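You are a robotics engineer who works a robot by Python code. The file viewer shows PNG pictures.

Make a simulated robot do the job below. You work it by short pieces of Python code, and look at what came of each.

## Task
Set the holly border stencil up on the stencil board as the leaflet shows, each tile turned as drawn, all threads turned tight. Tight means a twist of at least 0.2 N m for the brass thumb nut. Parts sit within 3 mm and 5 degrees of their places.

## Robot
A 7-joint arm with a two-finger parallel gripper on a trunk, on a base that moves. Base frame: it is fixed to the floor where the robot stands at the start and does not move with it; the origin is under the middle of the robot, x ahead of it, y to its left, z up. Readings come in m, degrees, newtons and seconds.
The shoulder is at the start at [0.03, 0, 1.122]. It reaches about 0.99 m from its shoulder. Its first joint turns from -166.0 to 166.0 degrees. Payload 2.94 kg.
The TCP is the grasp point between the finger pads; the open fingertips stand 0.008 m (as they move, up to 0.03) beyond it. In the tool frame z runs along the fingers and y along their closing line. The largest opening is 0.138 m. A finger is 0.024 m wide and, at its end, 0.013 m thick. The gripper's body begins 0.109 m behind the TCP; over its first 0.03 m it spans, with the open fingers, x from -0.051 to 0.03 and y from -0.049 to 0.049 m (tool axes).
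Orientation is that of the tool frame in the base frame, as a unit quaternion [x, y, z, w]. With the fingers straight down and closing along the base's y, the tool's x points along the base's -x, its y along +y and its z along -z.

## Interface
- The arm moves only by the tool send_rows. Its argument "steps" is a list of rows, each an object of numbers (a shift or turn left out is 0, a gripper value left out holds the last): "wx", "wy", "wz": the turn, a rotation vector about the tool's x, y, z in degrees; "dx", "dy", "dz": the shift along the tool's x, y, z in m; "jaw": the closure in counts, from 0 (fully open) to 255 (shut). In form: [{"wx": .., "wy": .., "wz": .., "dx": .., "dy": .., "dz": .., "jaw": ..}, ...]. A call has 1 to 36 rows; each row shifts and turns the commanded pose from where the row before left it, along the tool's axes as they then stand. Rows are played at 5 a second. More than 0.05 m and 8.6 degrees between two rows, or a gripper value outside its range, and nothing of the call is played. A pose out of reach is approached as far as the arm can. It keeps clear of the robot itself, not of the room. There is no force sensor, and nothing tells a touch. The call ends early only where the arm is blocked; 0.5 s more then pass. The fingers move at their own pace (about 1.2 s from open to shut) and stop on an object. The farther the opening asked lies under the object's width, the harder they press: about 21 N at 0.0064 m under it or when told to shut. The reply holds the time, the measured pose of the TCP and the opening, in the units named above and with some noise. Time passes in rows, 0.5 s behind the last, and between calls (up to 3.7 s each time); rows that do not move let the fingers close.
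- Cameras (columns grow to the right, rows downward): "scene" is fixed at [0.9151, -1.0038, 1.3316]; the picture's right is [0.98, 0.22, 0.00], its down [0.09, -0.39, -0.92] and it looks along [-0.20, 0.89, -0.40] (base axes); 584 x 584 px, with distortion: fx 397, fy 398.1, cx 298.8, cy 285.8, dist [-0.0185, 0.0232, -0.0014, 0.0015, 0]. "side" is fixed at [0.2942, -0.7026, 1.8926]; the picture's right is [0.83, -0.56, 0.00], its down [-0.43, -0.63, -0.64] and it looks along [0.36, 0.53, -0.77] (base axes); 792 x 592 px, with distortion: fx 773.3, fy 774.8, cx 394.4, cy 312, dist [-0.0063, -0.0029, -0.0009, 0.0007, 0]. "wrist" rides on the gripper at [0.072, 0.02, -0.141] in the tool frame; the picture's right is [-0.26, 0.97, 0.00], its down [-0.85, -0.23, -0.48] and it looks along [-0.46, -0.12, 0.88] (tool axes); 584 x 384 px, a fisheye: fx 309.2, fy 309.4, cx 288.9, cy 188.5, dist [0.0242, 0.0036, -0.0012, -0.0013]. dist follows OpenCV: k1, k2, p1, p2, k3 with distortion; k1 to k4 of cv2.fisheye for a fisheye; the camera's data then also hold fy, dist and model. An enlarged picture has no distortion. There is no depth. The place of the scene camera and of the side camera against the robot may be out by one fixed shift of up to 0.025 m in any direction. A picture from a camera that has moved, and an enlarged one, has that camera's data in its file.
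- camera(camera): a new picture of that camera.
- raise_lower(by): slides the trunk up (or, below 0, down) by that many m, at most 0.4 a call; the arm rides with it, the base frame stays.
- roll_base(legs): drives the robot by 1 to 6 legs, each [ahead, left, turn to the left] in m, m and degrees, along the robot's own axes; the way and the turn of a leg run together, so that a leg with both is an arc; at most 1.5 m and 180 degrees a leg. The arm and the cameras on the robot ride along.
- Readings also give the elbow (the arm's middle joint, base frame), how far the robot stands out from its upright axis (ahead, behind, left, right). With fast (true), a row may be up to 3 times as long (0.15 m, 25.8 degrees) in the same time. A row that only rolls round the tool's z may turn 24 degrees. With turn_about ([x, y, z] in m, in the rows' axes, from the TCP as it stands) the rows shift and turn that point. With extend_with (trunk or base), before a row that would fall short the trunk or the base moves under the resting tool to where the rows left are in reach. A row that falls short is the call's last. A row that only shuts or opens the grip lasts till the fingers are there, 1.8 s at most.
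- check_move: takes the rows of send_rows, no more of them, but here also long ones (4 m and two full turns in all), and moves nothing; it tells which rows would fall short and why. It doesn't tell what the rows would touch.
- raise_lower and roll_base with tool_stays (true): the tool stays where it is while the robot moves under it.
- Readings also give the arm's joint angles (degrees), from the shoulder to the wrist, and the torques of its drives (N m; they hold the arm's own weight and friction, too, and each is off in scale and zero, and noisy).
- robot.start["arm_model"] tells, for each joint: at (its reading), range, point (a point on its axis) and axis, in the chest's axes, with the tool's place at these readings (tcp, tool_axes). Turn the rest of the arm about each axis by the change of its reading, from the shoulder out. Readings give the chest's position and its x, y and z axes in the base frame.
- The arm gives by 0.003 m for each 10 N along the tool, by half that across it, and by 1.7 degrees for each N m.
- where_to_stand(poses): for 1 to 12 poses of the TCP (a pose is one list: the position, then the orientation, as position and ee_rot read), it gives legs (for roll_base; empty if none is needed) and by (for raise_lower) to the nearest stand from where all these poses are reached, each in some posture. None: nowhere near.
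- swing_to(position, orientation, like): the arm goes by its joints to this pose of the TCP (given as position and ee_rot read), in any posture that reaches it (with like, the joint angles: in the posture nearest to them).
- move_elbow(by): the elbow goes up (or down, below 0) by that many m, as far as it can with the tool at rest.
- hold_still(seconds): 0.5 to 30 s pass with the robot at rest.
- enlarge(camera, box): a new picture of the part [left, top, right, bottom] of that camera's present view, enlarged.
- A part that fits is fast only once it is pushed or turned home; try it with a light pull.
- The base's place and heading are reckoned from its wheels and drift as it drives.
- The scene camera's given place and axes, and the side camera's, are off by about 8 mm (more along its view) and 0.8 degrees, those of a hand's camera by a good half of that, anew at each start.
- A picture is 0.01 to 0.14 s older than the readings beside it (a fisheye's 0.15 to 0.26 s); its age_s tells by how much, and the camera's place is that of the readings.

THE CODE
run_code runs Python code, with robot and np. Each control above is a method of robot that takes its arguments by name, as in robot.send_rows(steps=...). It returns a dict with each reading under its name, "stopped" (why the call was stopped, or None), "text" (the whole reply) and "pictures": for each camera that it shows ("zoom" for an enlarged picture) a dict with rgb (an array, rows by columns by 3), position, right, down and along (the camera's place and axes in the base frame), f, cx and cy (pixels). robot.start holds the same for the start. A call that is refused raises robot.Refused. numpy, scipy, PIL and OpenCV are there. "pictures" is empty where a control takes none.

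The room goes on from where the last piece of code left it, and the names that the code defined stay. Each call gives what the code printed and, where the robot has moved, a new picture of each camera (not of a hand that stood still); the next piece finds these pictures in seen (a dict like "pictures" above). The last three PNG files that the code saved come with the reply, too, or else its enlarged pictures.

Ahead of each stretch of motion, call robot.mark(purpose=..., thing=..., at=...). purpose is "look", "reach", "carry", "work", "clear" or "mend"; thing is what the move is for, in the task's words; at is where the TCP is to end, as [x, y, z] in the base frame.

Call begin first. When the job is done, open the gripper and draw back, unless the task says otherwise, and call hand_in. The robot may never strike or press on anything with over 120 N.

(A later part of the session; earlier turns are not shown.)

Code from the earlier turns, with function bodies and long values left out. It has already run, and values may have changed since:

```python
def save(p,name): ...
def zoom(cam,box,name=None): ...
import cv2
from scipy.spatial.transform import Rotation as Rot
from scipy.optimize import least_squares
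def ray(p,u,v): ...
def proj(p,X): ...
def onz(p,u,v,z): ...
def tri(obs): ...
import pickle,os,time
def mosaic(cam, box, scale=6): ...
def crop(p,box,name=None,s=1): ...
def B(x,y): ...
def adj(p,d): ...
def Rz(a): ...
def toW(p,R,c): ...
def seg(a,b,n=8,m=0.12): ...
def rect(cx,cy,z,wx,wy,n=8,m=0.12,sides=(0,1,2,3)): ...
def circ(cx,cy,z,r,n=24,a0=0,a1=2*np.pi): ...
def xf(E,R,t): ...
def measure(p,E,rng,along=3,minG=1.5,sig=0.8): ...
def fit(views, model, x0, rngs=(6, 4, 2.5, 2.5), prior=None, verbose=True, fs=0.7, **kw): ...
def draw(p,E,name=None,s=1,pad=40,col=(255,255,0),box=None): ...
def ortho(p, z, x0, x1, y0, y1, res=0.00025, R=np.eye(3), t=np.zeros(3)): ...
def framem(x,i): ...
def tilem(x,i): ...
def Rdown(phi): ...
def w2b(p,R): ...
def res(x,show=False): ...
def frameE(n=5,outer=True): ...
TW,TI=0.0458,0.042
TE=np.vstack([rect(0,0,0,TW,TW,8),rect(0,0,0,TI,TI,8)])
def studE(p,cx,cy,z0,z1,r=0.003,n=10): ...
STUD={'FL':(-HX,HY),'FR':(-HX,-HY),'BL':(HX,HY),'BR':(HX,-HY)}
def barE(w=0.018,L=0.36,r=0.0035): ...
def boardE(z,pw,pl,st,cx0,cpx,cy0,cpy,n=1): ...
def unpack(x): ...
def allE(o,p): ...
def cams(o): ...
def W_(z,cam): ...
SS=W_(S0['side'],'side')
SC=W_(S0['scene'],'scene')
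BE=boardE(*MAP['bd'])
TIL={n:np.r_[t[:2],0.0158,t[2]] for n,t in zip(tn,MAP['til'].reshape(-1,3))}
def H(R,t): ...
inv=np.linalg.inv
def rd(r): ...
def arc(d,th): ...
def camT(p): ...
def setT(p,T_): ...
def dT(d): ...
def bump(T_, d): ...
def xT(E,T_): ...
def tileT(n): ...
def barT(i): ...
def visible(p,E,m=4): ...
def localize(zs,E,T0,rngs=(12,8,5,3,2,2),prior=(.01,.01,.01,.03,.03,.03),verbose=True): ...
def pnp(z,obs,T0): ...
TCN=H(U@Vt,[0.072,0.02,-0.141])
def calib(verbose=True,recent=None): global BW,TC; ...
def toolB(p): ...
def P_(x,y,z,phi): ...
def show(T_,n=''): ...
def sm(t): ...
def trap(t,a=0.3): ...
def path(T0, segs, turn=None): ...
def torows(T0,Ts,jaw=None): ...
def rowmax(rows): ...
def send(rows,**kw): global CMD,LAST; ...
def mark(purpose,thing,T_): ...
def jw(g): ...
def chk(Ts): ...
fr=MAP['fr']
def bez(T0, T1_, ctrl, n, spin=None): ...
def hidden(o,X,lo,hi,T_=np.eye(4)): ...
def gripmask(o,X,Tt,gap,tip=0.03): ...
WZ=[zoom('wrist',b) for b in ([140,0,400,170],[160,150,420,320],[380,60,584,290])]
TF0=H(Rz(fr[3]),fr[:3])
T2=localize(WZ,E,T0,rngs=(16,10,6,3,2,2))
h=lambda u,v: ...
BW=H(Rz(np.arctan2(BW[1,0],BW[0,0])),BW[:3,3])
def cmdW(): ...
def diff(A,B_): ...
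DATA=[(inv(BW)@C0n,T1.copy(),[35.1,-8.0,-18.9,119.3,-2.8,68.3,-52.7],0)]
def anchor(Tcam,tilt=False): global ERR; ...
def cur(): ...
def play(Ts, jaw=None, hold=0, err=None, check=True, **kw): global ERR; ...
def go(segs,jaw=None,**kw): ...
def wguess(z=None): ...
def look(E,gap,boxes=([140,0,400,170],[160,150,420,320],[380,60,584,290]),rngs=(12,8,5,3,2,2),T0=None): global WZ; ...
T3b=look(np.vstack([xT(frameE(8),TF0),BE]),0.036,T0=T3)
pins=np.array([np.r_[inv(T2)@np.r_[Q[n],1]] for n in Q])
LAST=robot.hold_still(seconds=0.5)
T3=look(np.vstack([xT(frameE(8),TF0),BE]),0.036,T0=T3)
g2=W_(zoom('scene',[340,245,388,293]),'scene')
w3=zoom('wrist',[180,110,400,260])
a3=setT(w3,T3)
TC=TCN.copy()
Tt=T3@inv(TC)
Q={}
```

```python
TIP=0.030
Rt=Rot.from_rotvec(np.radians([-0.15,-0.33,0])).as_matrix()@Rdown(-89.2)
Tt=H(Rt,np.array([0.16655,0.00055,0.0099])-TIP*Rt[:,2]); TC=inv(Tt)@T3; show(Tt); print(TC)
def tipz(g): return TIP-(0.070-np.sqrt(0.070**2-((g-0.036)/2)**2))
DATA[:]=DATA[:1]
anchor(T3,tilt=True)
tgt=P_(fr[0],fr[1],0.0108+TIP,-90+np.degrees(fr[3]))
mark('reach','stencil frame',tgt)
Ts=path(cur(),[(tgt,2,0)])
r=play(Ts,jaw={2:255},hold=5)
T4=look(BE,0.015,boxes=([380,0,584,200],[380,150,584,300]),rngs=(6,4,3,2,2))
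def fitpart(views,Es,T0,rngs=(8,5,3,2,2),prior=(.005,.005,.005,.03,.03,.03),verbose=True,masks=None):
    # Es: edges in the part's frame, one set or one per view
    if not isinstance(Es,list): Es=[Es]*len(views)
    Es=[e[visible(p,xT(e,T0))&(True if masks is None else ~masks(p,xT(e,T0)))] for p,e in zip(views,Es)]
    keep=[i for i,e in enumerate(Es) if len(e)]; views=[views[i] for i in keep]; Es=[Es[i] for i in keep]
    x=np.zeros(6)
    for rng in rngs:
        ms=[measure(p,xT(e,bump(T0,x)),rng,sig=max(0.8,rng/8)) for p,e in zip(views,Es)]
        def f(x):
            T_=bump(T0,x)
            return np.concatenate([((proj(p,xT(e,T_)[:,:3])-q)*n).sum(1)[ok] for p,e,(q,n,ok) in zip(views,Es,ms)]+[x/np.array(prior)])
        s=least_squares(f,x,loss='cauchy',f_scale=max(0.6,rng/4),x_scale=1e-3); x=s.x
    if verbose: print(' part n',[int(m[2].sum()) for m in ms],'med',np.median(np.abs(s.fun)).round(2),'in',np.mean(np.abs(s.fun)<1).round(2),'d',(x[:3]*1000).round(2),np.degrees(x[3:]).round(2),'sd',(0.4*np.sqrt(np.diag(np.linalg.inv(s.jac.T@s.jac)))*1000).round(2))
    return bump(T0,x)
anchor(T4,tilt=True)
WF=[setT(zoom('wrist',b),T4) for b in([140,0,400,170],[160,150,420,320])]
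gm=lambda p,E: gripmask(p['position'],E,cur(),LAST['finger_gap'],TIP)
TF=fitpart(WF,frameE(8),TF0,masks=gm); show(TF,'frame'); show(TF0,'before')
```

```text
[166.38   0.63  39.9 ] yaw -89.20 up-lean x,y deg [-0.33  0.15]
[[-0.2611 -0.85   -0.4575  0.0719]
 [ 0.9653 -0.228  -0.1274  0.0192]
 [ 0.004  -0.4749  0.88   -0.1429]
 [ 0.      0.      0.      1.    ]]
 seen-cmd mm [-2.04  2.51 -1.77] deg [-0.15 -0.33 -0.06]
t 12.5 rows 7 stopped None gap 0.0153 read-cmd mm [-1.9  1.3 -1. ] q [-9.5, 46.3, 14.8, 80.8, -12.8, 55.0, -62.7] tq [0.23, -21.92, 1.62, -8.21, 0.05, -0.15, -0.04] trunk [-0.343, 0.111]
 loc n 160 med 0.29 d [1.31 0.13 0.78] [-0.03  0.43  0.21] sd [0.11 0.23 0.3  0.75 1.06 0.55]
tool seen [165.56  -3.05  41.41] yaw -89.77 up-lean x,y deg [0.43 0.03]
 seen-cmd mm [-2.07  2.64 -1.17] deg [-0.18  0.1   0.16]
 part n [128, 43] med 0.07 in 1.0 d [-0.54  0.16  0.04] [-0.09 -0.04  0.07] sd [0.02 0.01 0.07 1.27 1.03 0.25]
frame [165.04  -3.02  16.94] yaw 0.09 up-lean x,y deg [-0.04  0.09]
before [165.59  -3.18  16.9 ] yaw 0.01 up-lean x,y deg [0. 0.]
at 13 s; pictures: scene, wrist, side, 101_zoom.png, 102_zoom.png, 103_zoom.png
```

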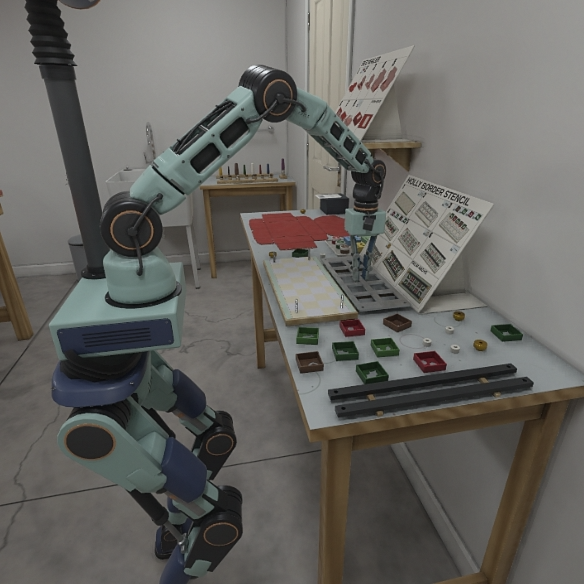

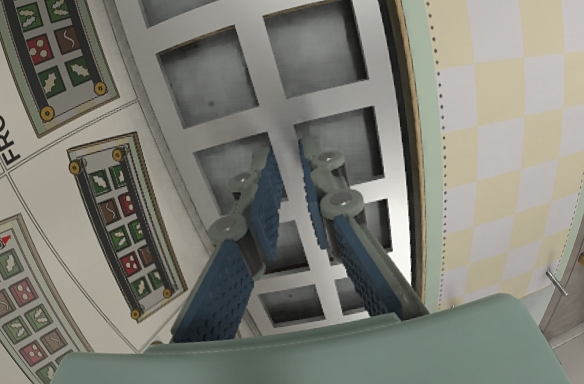

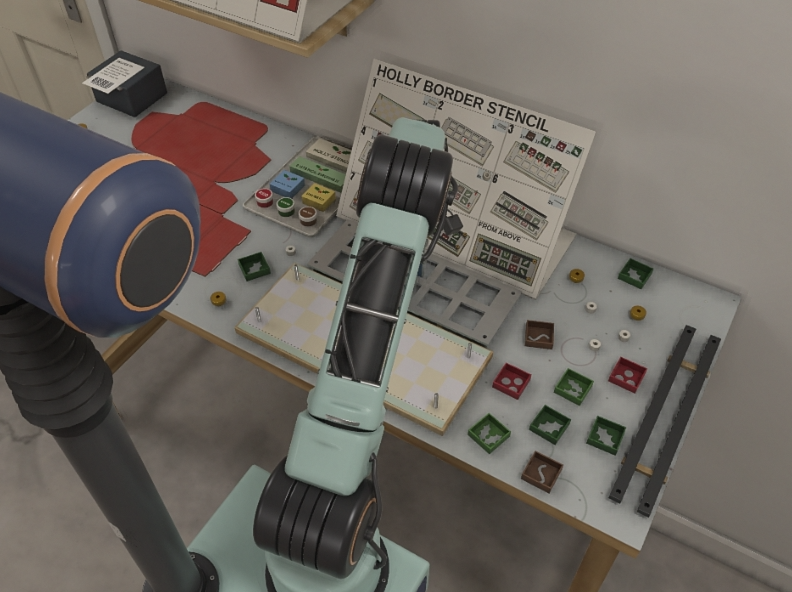

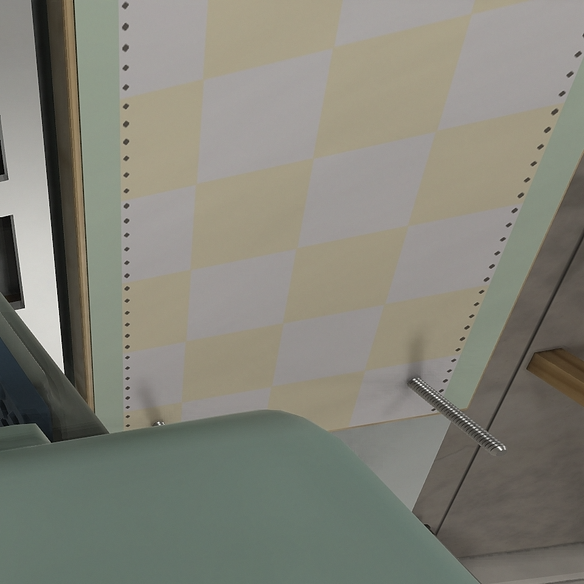

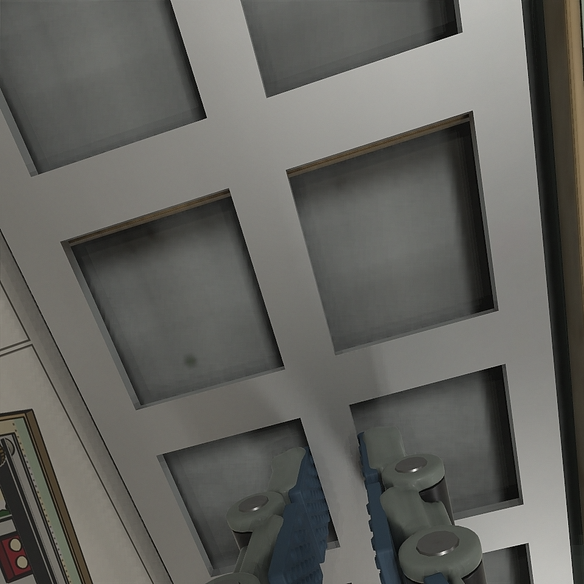

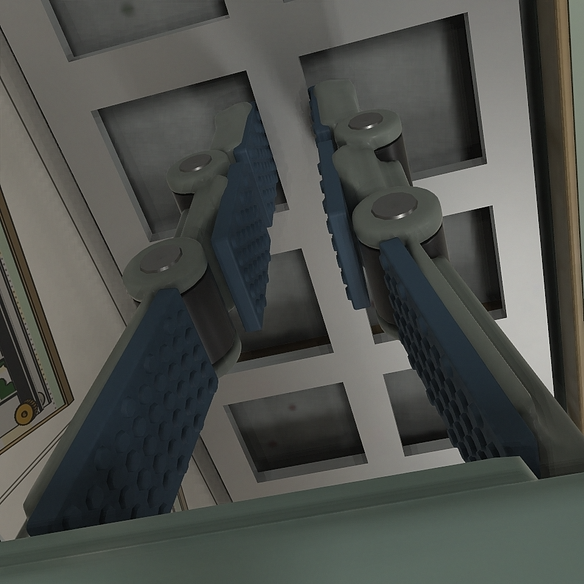

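```python
G=inv(cur())@TF
def PP(x,y,z,yaw=0): return H(Rz(np.radians(yaw)),[x,y,z])
hov=PP(0,0,0.064)@inv(G)
mark('carry','stencil frame',PP(0,0,0.0245)@inv(G))
c0=cur()
up=bump(c0,np.r_[-0.004,0,0.062,0,0,0])
Ts=path(c0,[(up,5,0),(PP(0,0,0.079)@inv(G),8,2),(hov,4,2)])
for T_ in Ts: print(((T_@G)[:3,3]*1000).round(1),end=' ')
r=play(Ts,hold=2)
def fz(cam,X,size=None):
    # six-fold enlargement of a fixed camera about the point X
    p={'side':SS,'scene':SC}[cam]; u,v=proj(p,X)[0]; w,h_={'side':(132,98),'scene':(97,97)}[cam]
    if size: w,h_=int(w*size),int(h_*size)
    Hh,Ww=p['rgb'].shape[:2]
    x0=int(np.clip(u-w/2,0,Ww-w)); y0=int(np.clip(v-h_/2,0,Hh-h_))
    return W_(zoom(cam,[x0,y0,x0+w,y0+h_]),cam)
VS=[fz('side',[0,-.14,.06]),fz('side',[0,.15,.06]),fz('scene',[0,-.13,.06]),fz('scene',[0,.1,.06])]
TFg=cur()@G
TF=fitpart(VS,frameE(8),TFg,masks=gm); show(TF,'frame')
for i in range(3): draw(VS[i],xT(frameE(8),TF),'abc'[i]+'.png',box=[0,0,800,600])
```

```text
[164.7  -3.   22.1] [163.7  -3.   37.6] [162.4  -3.   58.3] [154.7  -2.9  73.8] [134.2  -2.5  78.9] [107.4  -2.   79. ] [80.5 -1.5 79. ] [53.7 -1.  79. ] [26.8 -0.5 79. ] [ 6.7 -0.1 77.1] [ 0.  -0.  71.5] [ 0.  -0.  65.9] [ 0. -0. 64.] t 15.6 rows 15 stopped None gap 0.0153 read-cmd mm [-1.8  0.8 -0.5] q [-10.7, 22.3, 18.7, 114.3, -9.5, 45.3, -55.3] tq [0.25, -15.7, 1.31, -8.83, 0.01, 0.1, 0.0] trunk [-0.343, 0.111]
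 part n [177, 95, 306, 294] med 0.07 in 0.98 d [ 0.32  0.23 -0.34] [-0.04  0.03  0.24] sd [0.01 0.01 0.01 0.08 0.22 0.1 ]
frame [ 0.32  0.23 63.66] yaw 0.24 up-lean x,y deg [0.03 0.04]
at 16 s; pictures: scene, wrist, side, a.png, b.png, c.png
```

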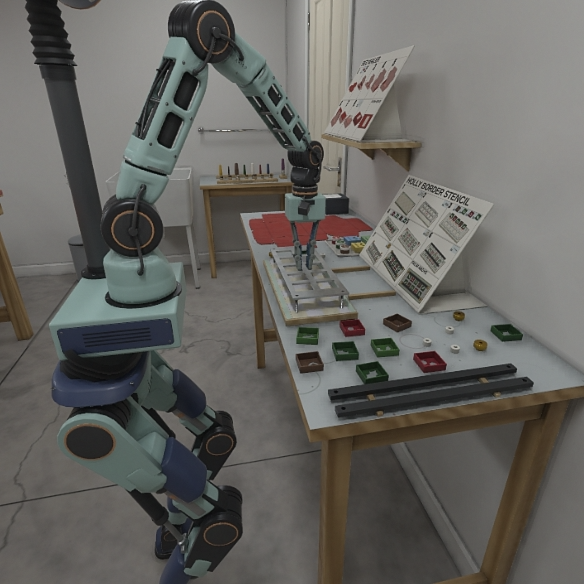

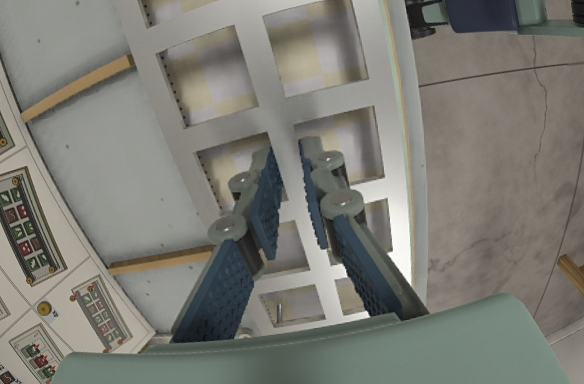

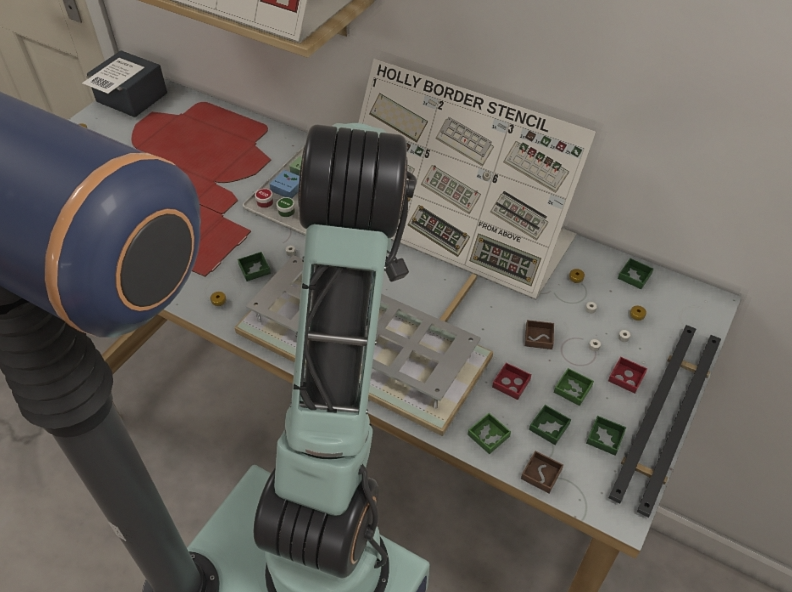

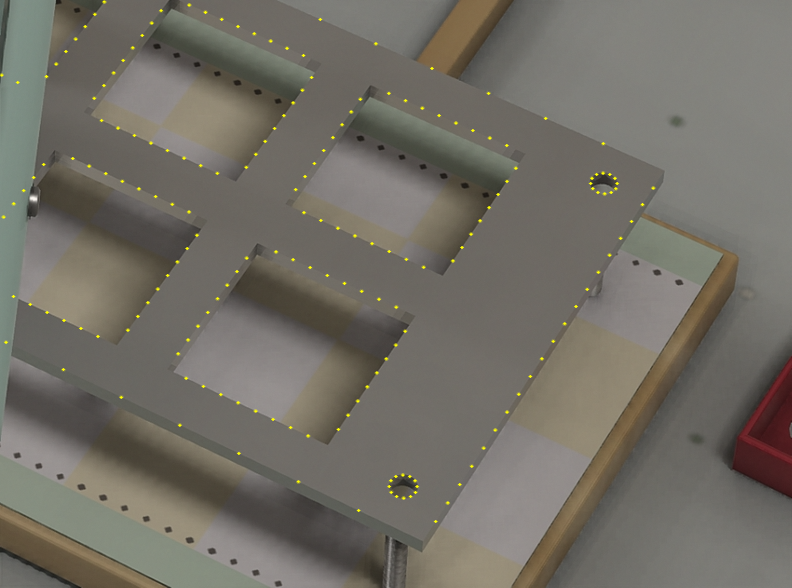

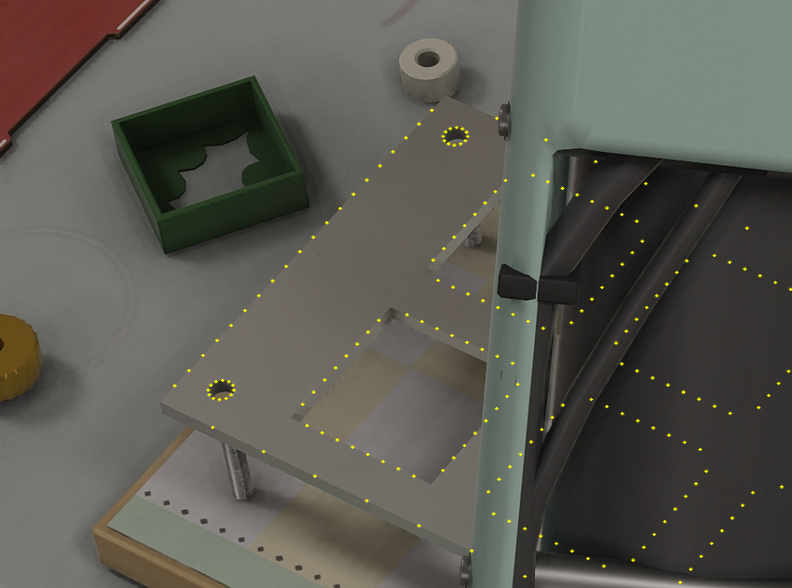

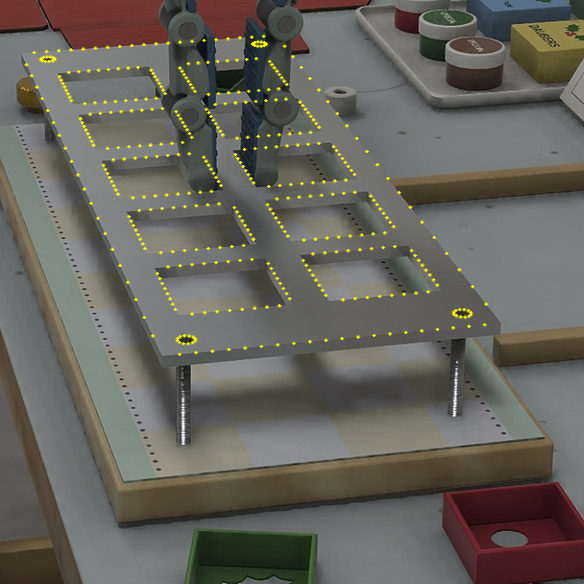

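```python
G=inv(cur())@TF
r=go([(PP(0,0,0.0605)@inv(G),2,0)],hold=2)
def seeframe(z):
    global VS
    VS=[fz('side',[0,-.14,z]),fz('side',[0,.15,z]),fz('scene',[0,-.1,z])]
    T_=fitpart(VS,frameE(8),cur()@G,masks=gm,rngs=(5,3,2,2)); show(T_,'frame')
    print(' holes off mm',[((T_@[x,y,0,1])[:2]*1000-np.array([x,y])*1000).round(2) for x,y in STUD.values()]); return T_
TF=seeframe(0.06)
save(VS[2],'a.png')
```

```text
t 16.5 rows 4 stopped None gap 0.0153 read-cmd mm [-1.2  0.1 -0.7] q [-10.4, 22.4, 18.7, 114.9, -9.2, 44.3, -55.3] tq [0.22, -16.15, 1.02, -8.35, -0.01, -0.08, 0.04] trunk [-0.343, 0.111]
 part n [180, 95, 304] med 0.08 in 0.98 d [ 0.02 -0.35  0.39] [ 0.44 -0.08 -0.25] sd [0.02 0.01 0.02 0.1  0.26 0.11]
frame [ 0.02 -0.35 60.89] yaw -0.25 up-lean x,y deg [-0.08 -0.44]
 holes off mm [array([ 0.77, -0.11]), array([-0.73, -0.09]), array([ 0.77, -0.61]), array([-0.74, -0.59])]
at 17 s; pictures: scene, wrist, side, a.png
```

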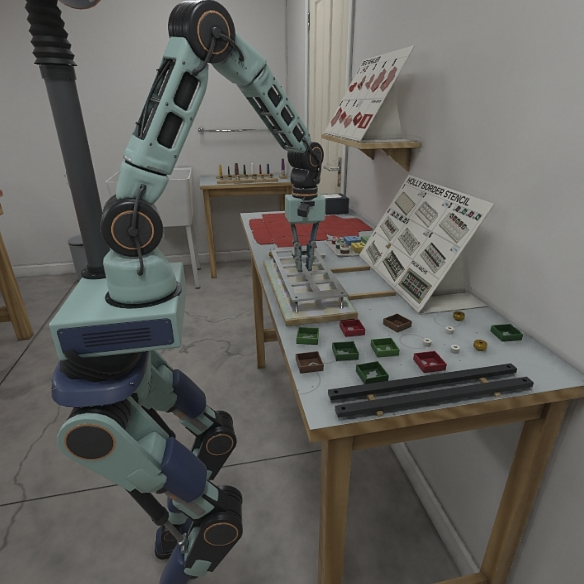

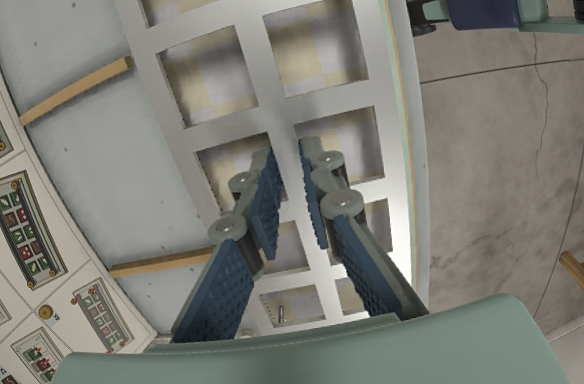

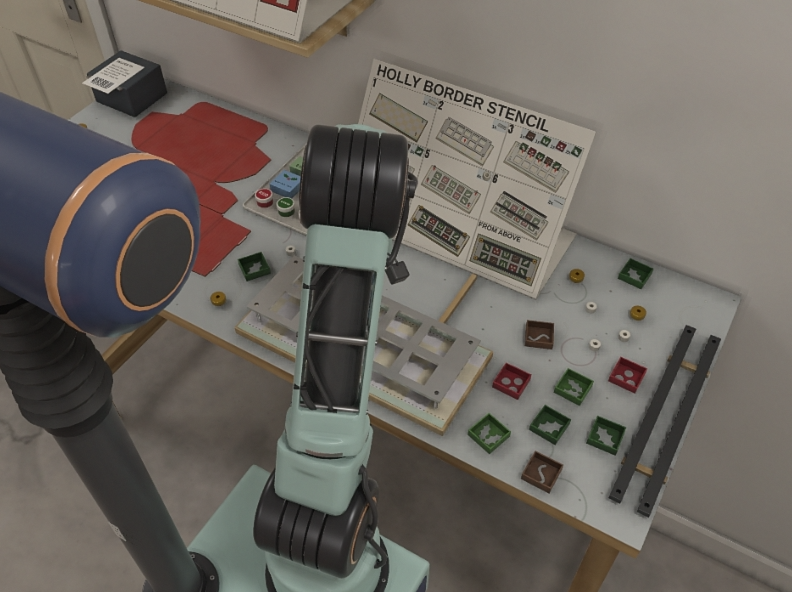

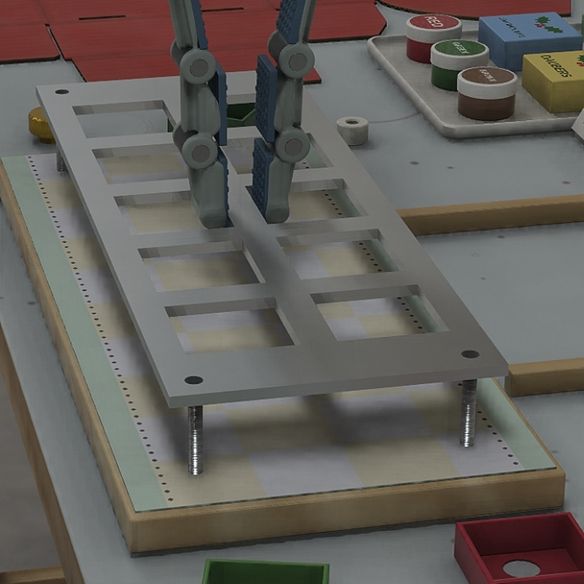

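```python
G=inv(cur())@TF
mid=bump(PP(0,-0.0001,0.0595),np.r_[0,0,0,np.radians([0.15,0,-0.07])])
Ts=[mid@inv(G)]+[bump(mid,np.r_[0,0,-d,0,0,0])@inv(G) for d in(.0015,.0035,.006,.009)]
r=play(Ts,hold=2)
TF=seeframe(0.05); save(VS[2],'a.png'); save(VS[0],'b.png'); save(VS[1],'c.png')
```

```text
t 18.0 rows 7 stopped None gap 0.0153 read-cmd mm [-2.   2.2  0.1] q [-11.3, 23.8, 18.2, 114.9, -10.2, 43.3, -54.1] tq [0.41, -17.05, 1.27, -8.05, 0.09, 0.0, -0.06] trunk [-0.343, 0.111]
 part n [169, 99, 305] med 0.11 in 0.96 d [-0.35  0.79 -0.39] [-0.23 -0.01 -0.11] sd [0.02 0.02 0.02 0.11 0.3  0.13]
frame [-0.35  0.69 50.11] yaw -0.18 up-lean x,y deg [-0.01  0.08]
 holes off mm [array([0.18, 0.86]), array([-0.88,  0.86]), array([0.18, 0.51]), array([-0.88,  0.51])]
at 18 s; pictures: scene, wrist, side, a.png, b.png, c.png
```

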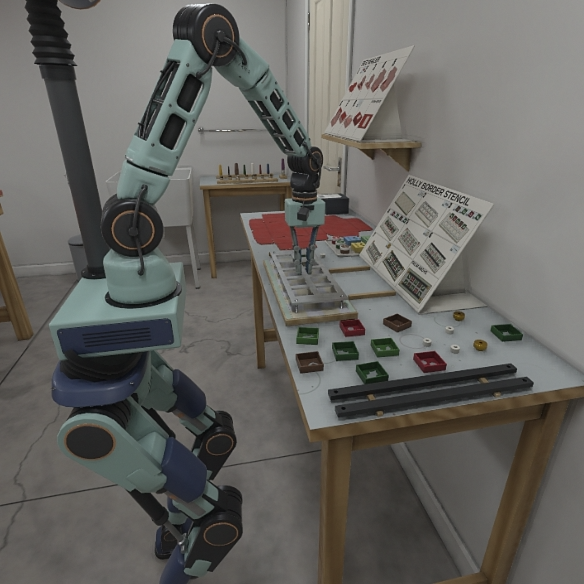

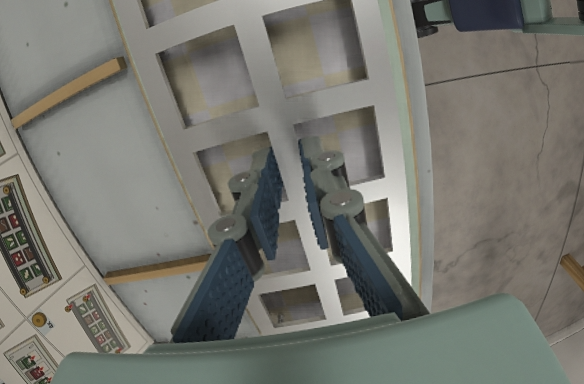

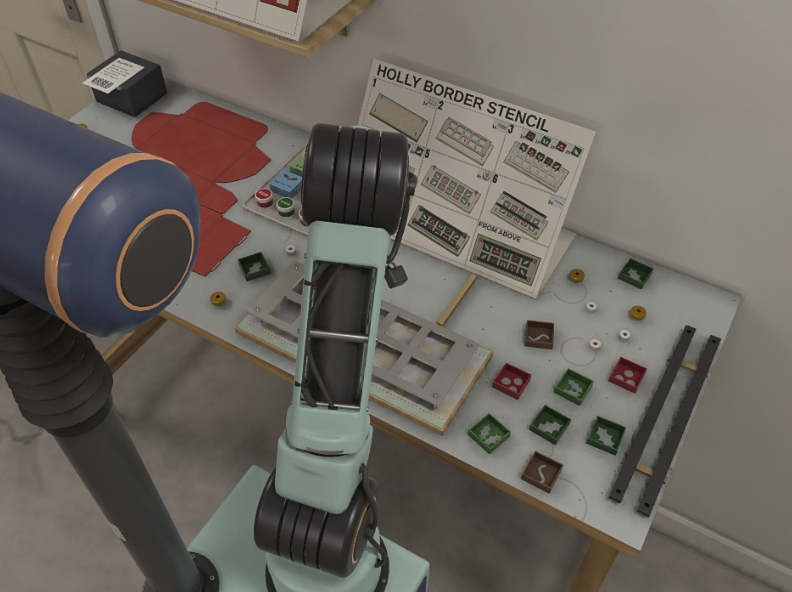

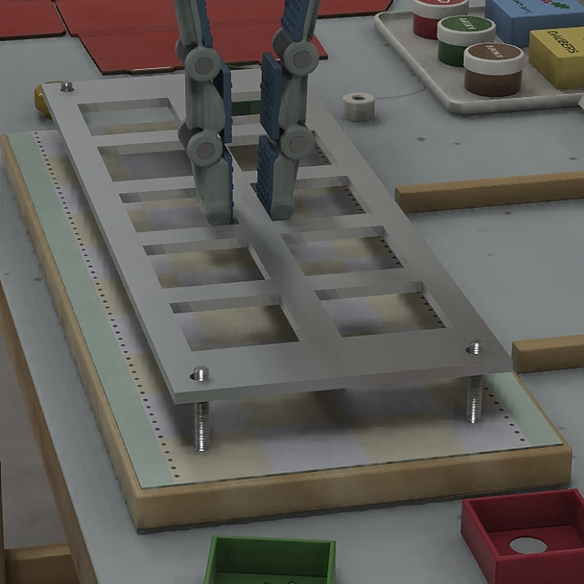

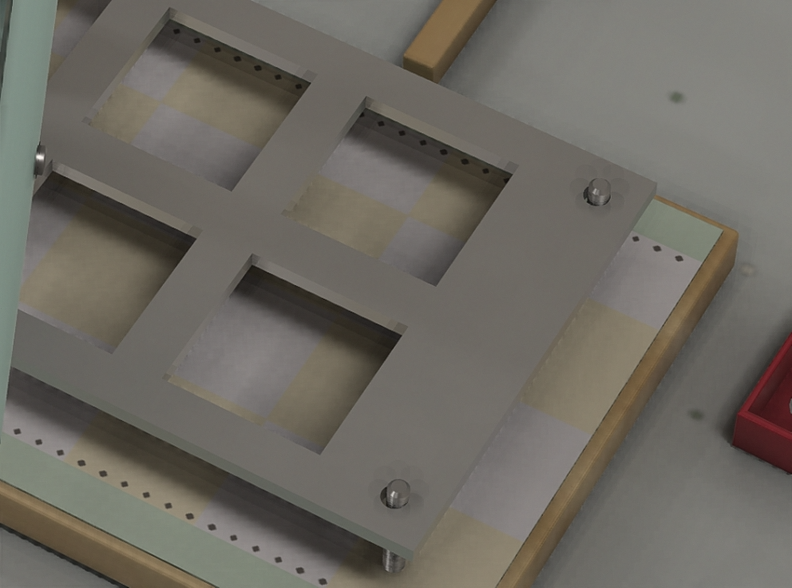

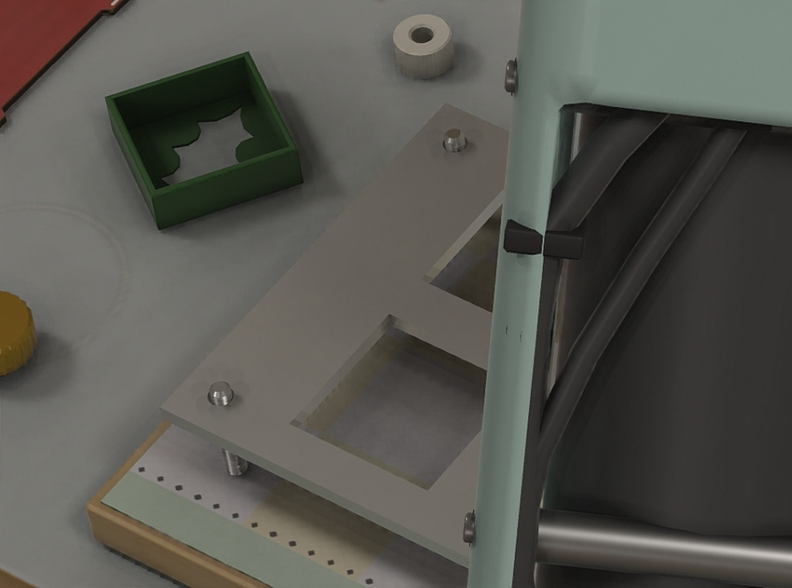

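```python
G=inv(cur())@TF
end=PP(0,0.0001,0.0245,-0.05)@inv(G)
Ts=path(cur(),[(end,6,0)])
r=play(Ts,hold=2)
TF=seeframe(0.024); save(VS[2],'a.png')
def fitboard(views,T0=np.eye(4),extra=None,**kw):
    E=BE[(np.abs(BE[:,0])>0.0715)|(np.abs(BE[:,1])>0.192)]
    return fitpart(views,E,T0,prior=(.003,.003,1e-5,1e-5,1e-5,.02),**kw)
TB=fitboard(VS,rngs=(4,3,2)); show(TB,'board')
```

```text
t 19.7 rows 8 stopped None gap 0.0153 read-cmd mm [-1.9  1.3 -0.3] q [-12.0, 26.7, 17.3, 115.7, -11.7, 39.7, -53.1] tq [0.5, -16.57, 1.19, -7.53, -0.06, -0.12, -0.04] trunk [-0.343, 0.111]
 part n [163, 102, 294] med 0.16 in 0.92 d [ 0.19 -0.36  0.34] [-0.1   0.01 -0.12] sd [0.02 0.02 0.02 0.12 0.32 0.13]
frame [ 0.19 -0.26 24.84] yaw -0.17 up-lean x,y deg [0.01 0.1 ]
 holes off mm [array([ 0.7, -0.1]), array([-0.31, -0.1 ]), array([ 0.69, -0.43]), array([-0.31, -0.43])]
 part n [39, 30, 108] med 0.17 in 0.95 d [-0.17  0.2  -0.  ] [ 0.   -0.    0.02] sd [0.02 0.02 0.   0.   0.   0.15]
board [-0.17  0.2  -0.  ] yaw 0.02 up-lean x,y deg [-0. -0.]
at 20 s; pictures: scene, wrist, side, a.png
```

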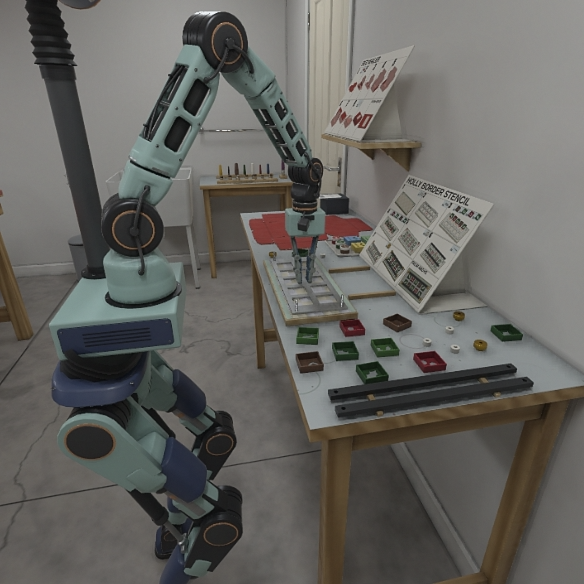

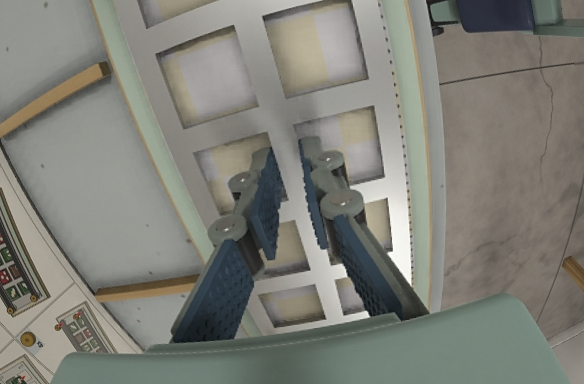

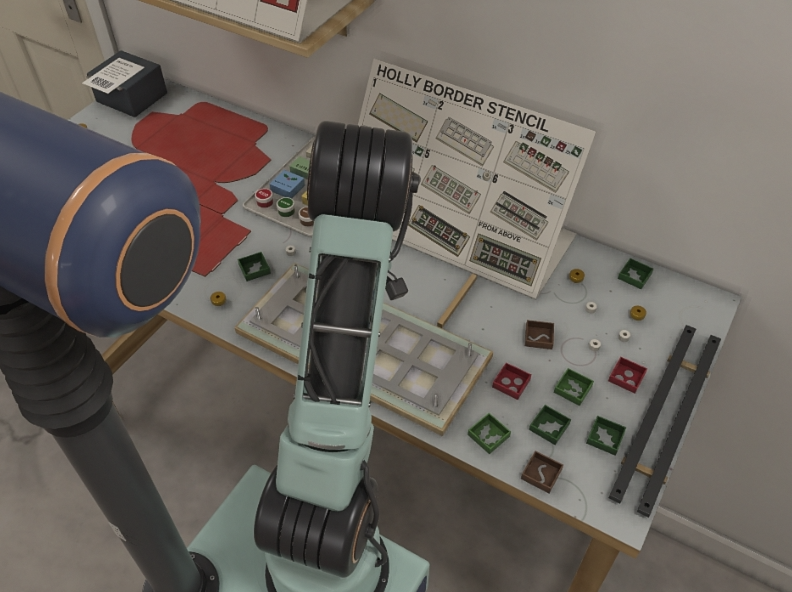

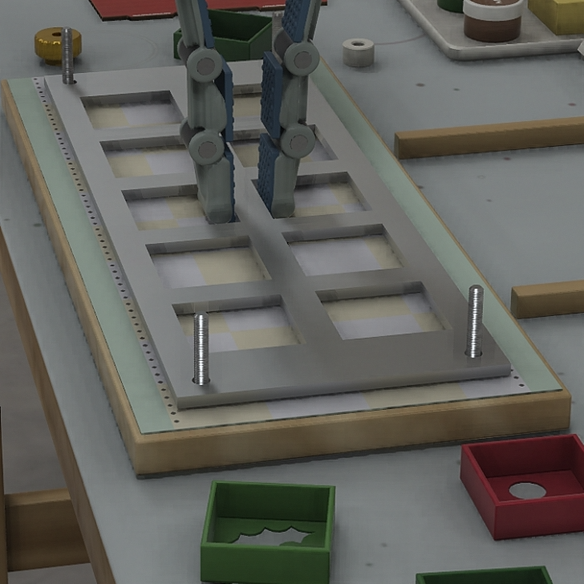

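```python
ES=[np.array([-2.04,2.51,-1.77]),np.array([-2.07,2.64,-1.17]),np.array([-1.75,2.87,-1.51]),np.array([-1.73,2.52,-1.12]),np.array([-2.08,3.31,-1.51]),np.array([-1.89,2.95,-1.17])]
E0=np.r_[np.mean(ES,0)/1000,np.radians([-0.12,0.0,0.1])]
def pickT(n,rot,depth=0.008,phi_place=270):
    t=TIL[n]; return P_(t[0],t[1],t[2]-depth+tipz(0.046),phi_place-rot+np.degrees(t[3]))
def hop(T0,T1_,zc,spin=None,nup=None,ndn=None,n=None,ov=2):
    a=T0.copy(); a[2,3]=zc; b=T1_.copy(); b[2,3]=zc
    k=lambda d:int(np.clip(np.ceil(2+np.sqrt(abs(d))*9),3,8))
    return path(T0,[(a,nup or k(zc-T0[2,3]),0),(b,n,ov) if spin is None else (b,n,ov,spin),(T1_,ndn or k(zc-T1_[2,3]),ov)])
def pr(Ts,G=np.eye(4)): print(' | '.join('%.0f %.0f %.0f'%tuple((T_@G)[:3,3]*1000) for T_ in Ts))
mark('clear','stencil frame',bump(cur(),np.r_[0,0,0.06,0,0,0]))
r=send([{'jaw':jw(0.026)}])
tgt=pickT('leaf4',0)
mark('reach','holly leaf tile',tgt)
Ts=hop(cur(),tgt,0.108); pr(Ts)
r=play(Ts,jaw={3:jw(0.062)},hold=2,err=E0)
def tilesE(ns): return np.vstack([xT(TE,tileT(n)) for n in ns])
save(fz('scene',tgt[:3,3]),'a.png'); 
VS=[fz('side',[0,-.12,.024]),fz('scene',[0,-.1,.024])]
TF=fitpart(VS,frameE(8),PP(0,0,0.0239),rngs=(4,3,2)); show(TF,'frame'); TB=fitboard(VS,rngs=(4,3,2))
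```

```text
t 20.4 rows 1 stopped None gap 0.0254 read-cmd mm [-2.1  1.2  1. ] q [-11.9, 26.6, 17.4, 115.8, -11.8, 39.7, -53.5] tq [0.67, -14.79, 0.78, -6.1, 0.02, -0.16, -0.08] trunk [-0.343, 0.111]
1 -1 54 | 1 -1 69 | 1 -1 88 | 3 10 103 | 9 43 108 | 17 87 108 | 25 131 108 | 33 175 108 | 41 219 108 | 47 252 102 | 49 263 85 | 49 263 61 | 49 263 43 | 49 263 38
t 23.7 rows 16 stopped None gap 0.0616 read-cmd mm [-1.8  1.   0.9] q [-40.3, 53.3, 11.5, 67.0, -10.6, 60.6, -3.2] tq [0.07, -23.76, 1.18, -7.91, 0.01, -0.13, -0.01] trunk [-0.343, 0.111]
 part n [200, 442] med 0.14 in 0.94 d [-0.05 -0.38  0.01] [-0.    0.02  0.16] sd [0.02 0.02 0.02 0.13 0.31 0.14]
frame [-0.05 -0.38 23.91] yaw 0.16 up-lean x,y deg [0.02 0.  ]
 part n [40, 112] med 0.15 in 0.91 d [-0.26  0.14  0.  ] [ 0.   -0.    0.03] sd [0.03 0.03 0.   0.   0.   0.22]
at 24 s; pictures: scene, wrist, side, a.png
```

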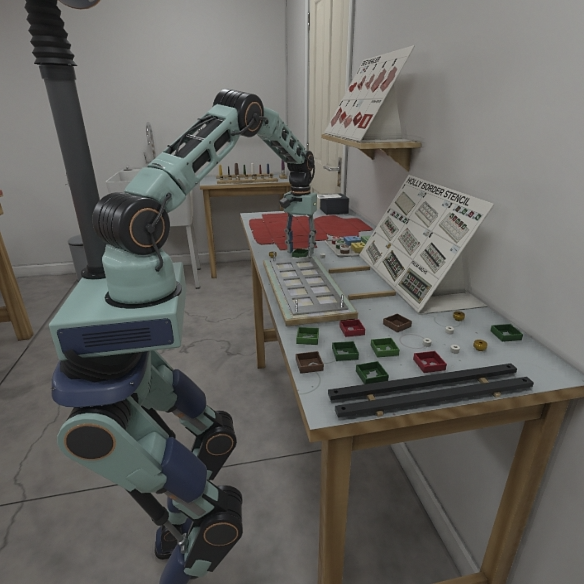

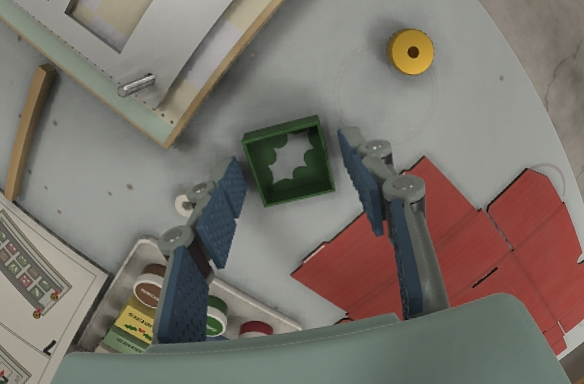

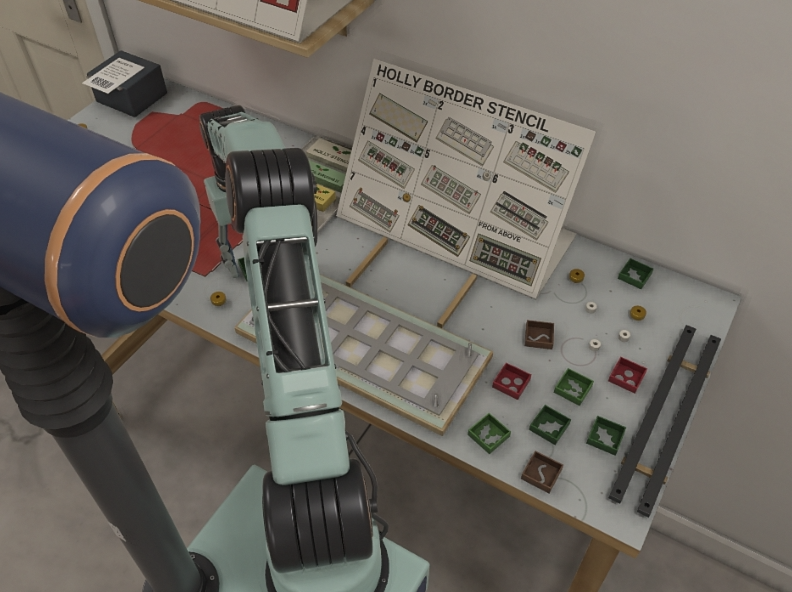

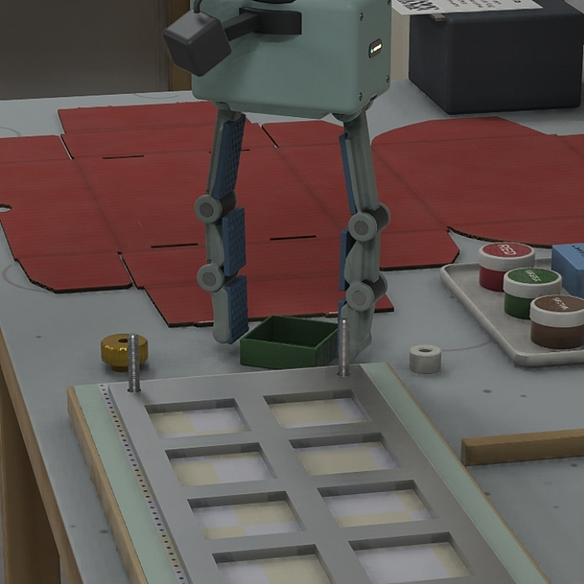

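```python
TBOX=[215,95,365,225]
def tileE_for(p,T_):
    # top rims, plus the foot and upright corners of the walls that face the camera
    o=(inv(T_)@np.r_[p['position'],1])[:3]; E=[rect(0,0,0,TW,TW,12,0.08),rect(0,0,0,TI,TI,12,0.08)]; a=TW/2
    for ax in(0,1):
        for s in(-1,1):
            if s*o[ax]>a+0.02:
                A=np.array([0,0,-0.0158]);B_=A.copy(); A[ax]=B_[ax]=s*a; A[1-ax]=-a;B_[1-ax]=a; E.append(seg(A,B_,12,0.08))
    return np.vstack(E)
def intool(Gg,E=None,gap=None,box=None,rngs=(14,10,6,4,2.5,2),name=None,prior=(.004,.004,.003,.02,.02,.02)):
    z=setT(zoom('wrist',box or TBOX),TC); gap=gap or LAST['finger_gap']
    E=tileE_for(z,Gg) if E is None else E
    G_=fitpart([z],E,Gg,rngs=rngs,prior=prior,masks=lambda p,E: gripmask2(p['position'],E,np.eye(4),gap))
    if name: draw(z,xT(E,G_),name,box=[0,0,584,584],s=1.5)
    return G_,z
def gripmask2(o,X,Tt,gap):
    g=gap/2; tip=tipz(gap); m=hidden(o,X,[-.056,-.056,-.19],[.036,.056,-.104],Tt)
    for s in(-1,1):
        for lo,hi in [([-.013,g+.0005,-.05],[.013,g+.014,tip+.001]),([-.015,g+.003,-.06],[.015,g+.025,tip-.026]),([-.014,min(g,.018),-.12],[.014,max(g,.02)+.022,-.045])]:
            if s<0: lo,hi=[lo[0],-hi[1],lo[2]],[hi[0],-lo[1],hi[2]]
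            m|=hidden(o,X,lo,hi,Tt)
    return m
Gg=inv(cur())@tileT('leaf4')
G,z=intool(Gg,name='a.png',rngs=(20,14,10,6,4,2.5,2)); show(G,'tile in tool'); show(Gg,'wanted')
Tt=tileT('leaf4')@inv(G); show(Tt,'tool by tile'); show(cur(),'cur')
```

```text
part n [99] med 0.2 in 0.87 d [-1.47 -0.16 -0.49] [0.08 5.95 0.22] sd [0.04 0.02 0.09 2.67 1.35 1.11]
tile in tool [-1.47 -0.16 21.33] yaw -89.78 up-lean x,y deg [ 5.94 -0.07]
wanted [ 0.    0.   21.82] yaw -90.00 up-lean x,y deg [-0. -0.]
tool by tile [ 46.89 260.44  36.86] yaw -124.13 up-lean x,y deg [-3.28 -4.96]
cur [ 49.06 263.4   37.62] yaw -124.35 up-lean x,y deg [0. 0.]
at 24 s; pictures: a.png
```

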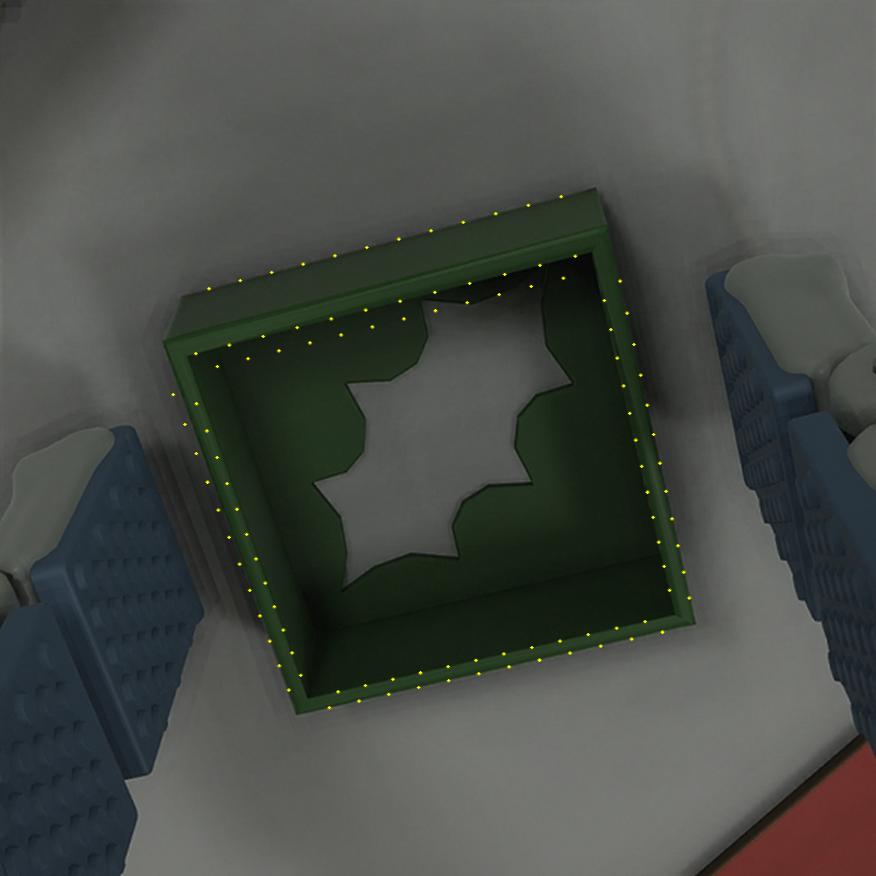

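```python
def tileSil(p,T_,n=14):
    o=(inv(T_)@np.r_[p['position'],1])[:3]; E=[]; a=TW/2
    for ax in(0,1):
        for s in(-1,1):
            A=np.array([0,0,-0.0158 if s*o[ax]>a else 0.]);B_=A.copy(); A[ax]=B_[ax]=s*a; A[1-ax]=-a;B_[1-ax]=a; E.append(seg(A,B_,n,0.06))
    return np.vstack(E)
def score(p,E,w=1.5):
    uv=proj(p,E[:,:3]); t=proj(p,E[:,:3]+E[:,3:]*1e-4)-uv; t/=np.linalg.norm(t,axis=1)[:,None]+1e-12; n=np.c_[-t[:,1],t[:,0]]
    im=p.setdefault('sm',None)
    if im is None: im=p['sm']=cv2.GaussianBlur(p['rgb'].astype(np.float32),(0,0),1.2)
    f=lambda q: cv2.remap(im,q[None,:,0].astype(np.float32),q[None,:,1].astype(np.float32),cv2.INTER_LINEAR,borderMode=cv2.BORDER_REPLICATE)[0]
    return np.minimum(np.linalg.norm(f(uv+w*n)-f(uv-w*n),axis=1),40).sum()
def coarse(views,Es,T0,span=(.003,.003,.002),step=.0004):
    best=(-1,None); g=[np.arange(-s,s+1e-9,step) for s in span]
    Ew=[xT(e,T0) for e in Es]
    for dx in g[0]:
        for dy in g[1]:
            for dz in g[2]:
                d=np.array([dx,dy,dz,0,0,0]); sc=sum(score(p,e+d,2.5) for p,e in zip(views,Ew))
                if sc>best[0]: best=(sc,d)
    return bump(T0,best[1])
def intool(Gg,gap=None,box=None,name=None,tilt=.004,z=None):
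    z=z or setT(zoom('wrist',box or TBOX),TC); gap=gap or LAST['finger_gap']
    mk=lambda p,E: gripmask2(p['position'],E,np.eye(4),gap)
    E=tileE_for(z,Gg); Ec=E[~mk(z,xT(E,Gg))]
    G_=coarse([z],[Ec],Gg)
    G_=fitpart([z],E,G_,rngs=(5,4,3,2),prior=(.002,.002,.002,tilt,tilt,.02),masks=mk)
    if name: draw(z,xT(E,G_),name,box=[0,0,584,584],s=1.5)
    return G_,z
t=time.time();G,z=intool(Gg,name='a.png',z=z); print(time.time()-t); show(G,'tile in tool'); show(Gg,'wanted')
Tt=tileT('leaf4')@inv(G); show(Tt,'tool by tile'); show(cur(),'cur')
```

```text
part n [108] med 0.4 in 0.89 d [-0.41 -0.09  0.81] [ 0.   -0.3   0.02] sd [0.04 0.02 0.09 1.52 1.68 1.  ]
1.9889283180236816
tile in tool [-1.01 -0.29 23.03] yaw -89.98 up-lean x,y deg [-0.3 -0. ]
wanted [ 0.    0.   21.82] yaw -90.00 up-lean x,y deg [-0. -0.]
tool by tile [ 48.32 262.84  38.83] yaw -124.33 up-lean x,y deg [0.17 0.24]
cur [ 49.06 263.4   37.62] yaw -124.35 up-lean x,y deg [0. 0.]
at 24 s; pictures: a.png
```

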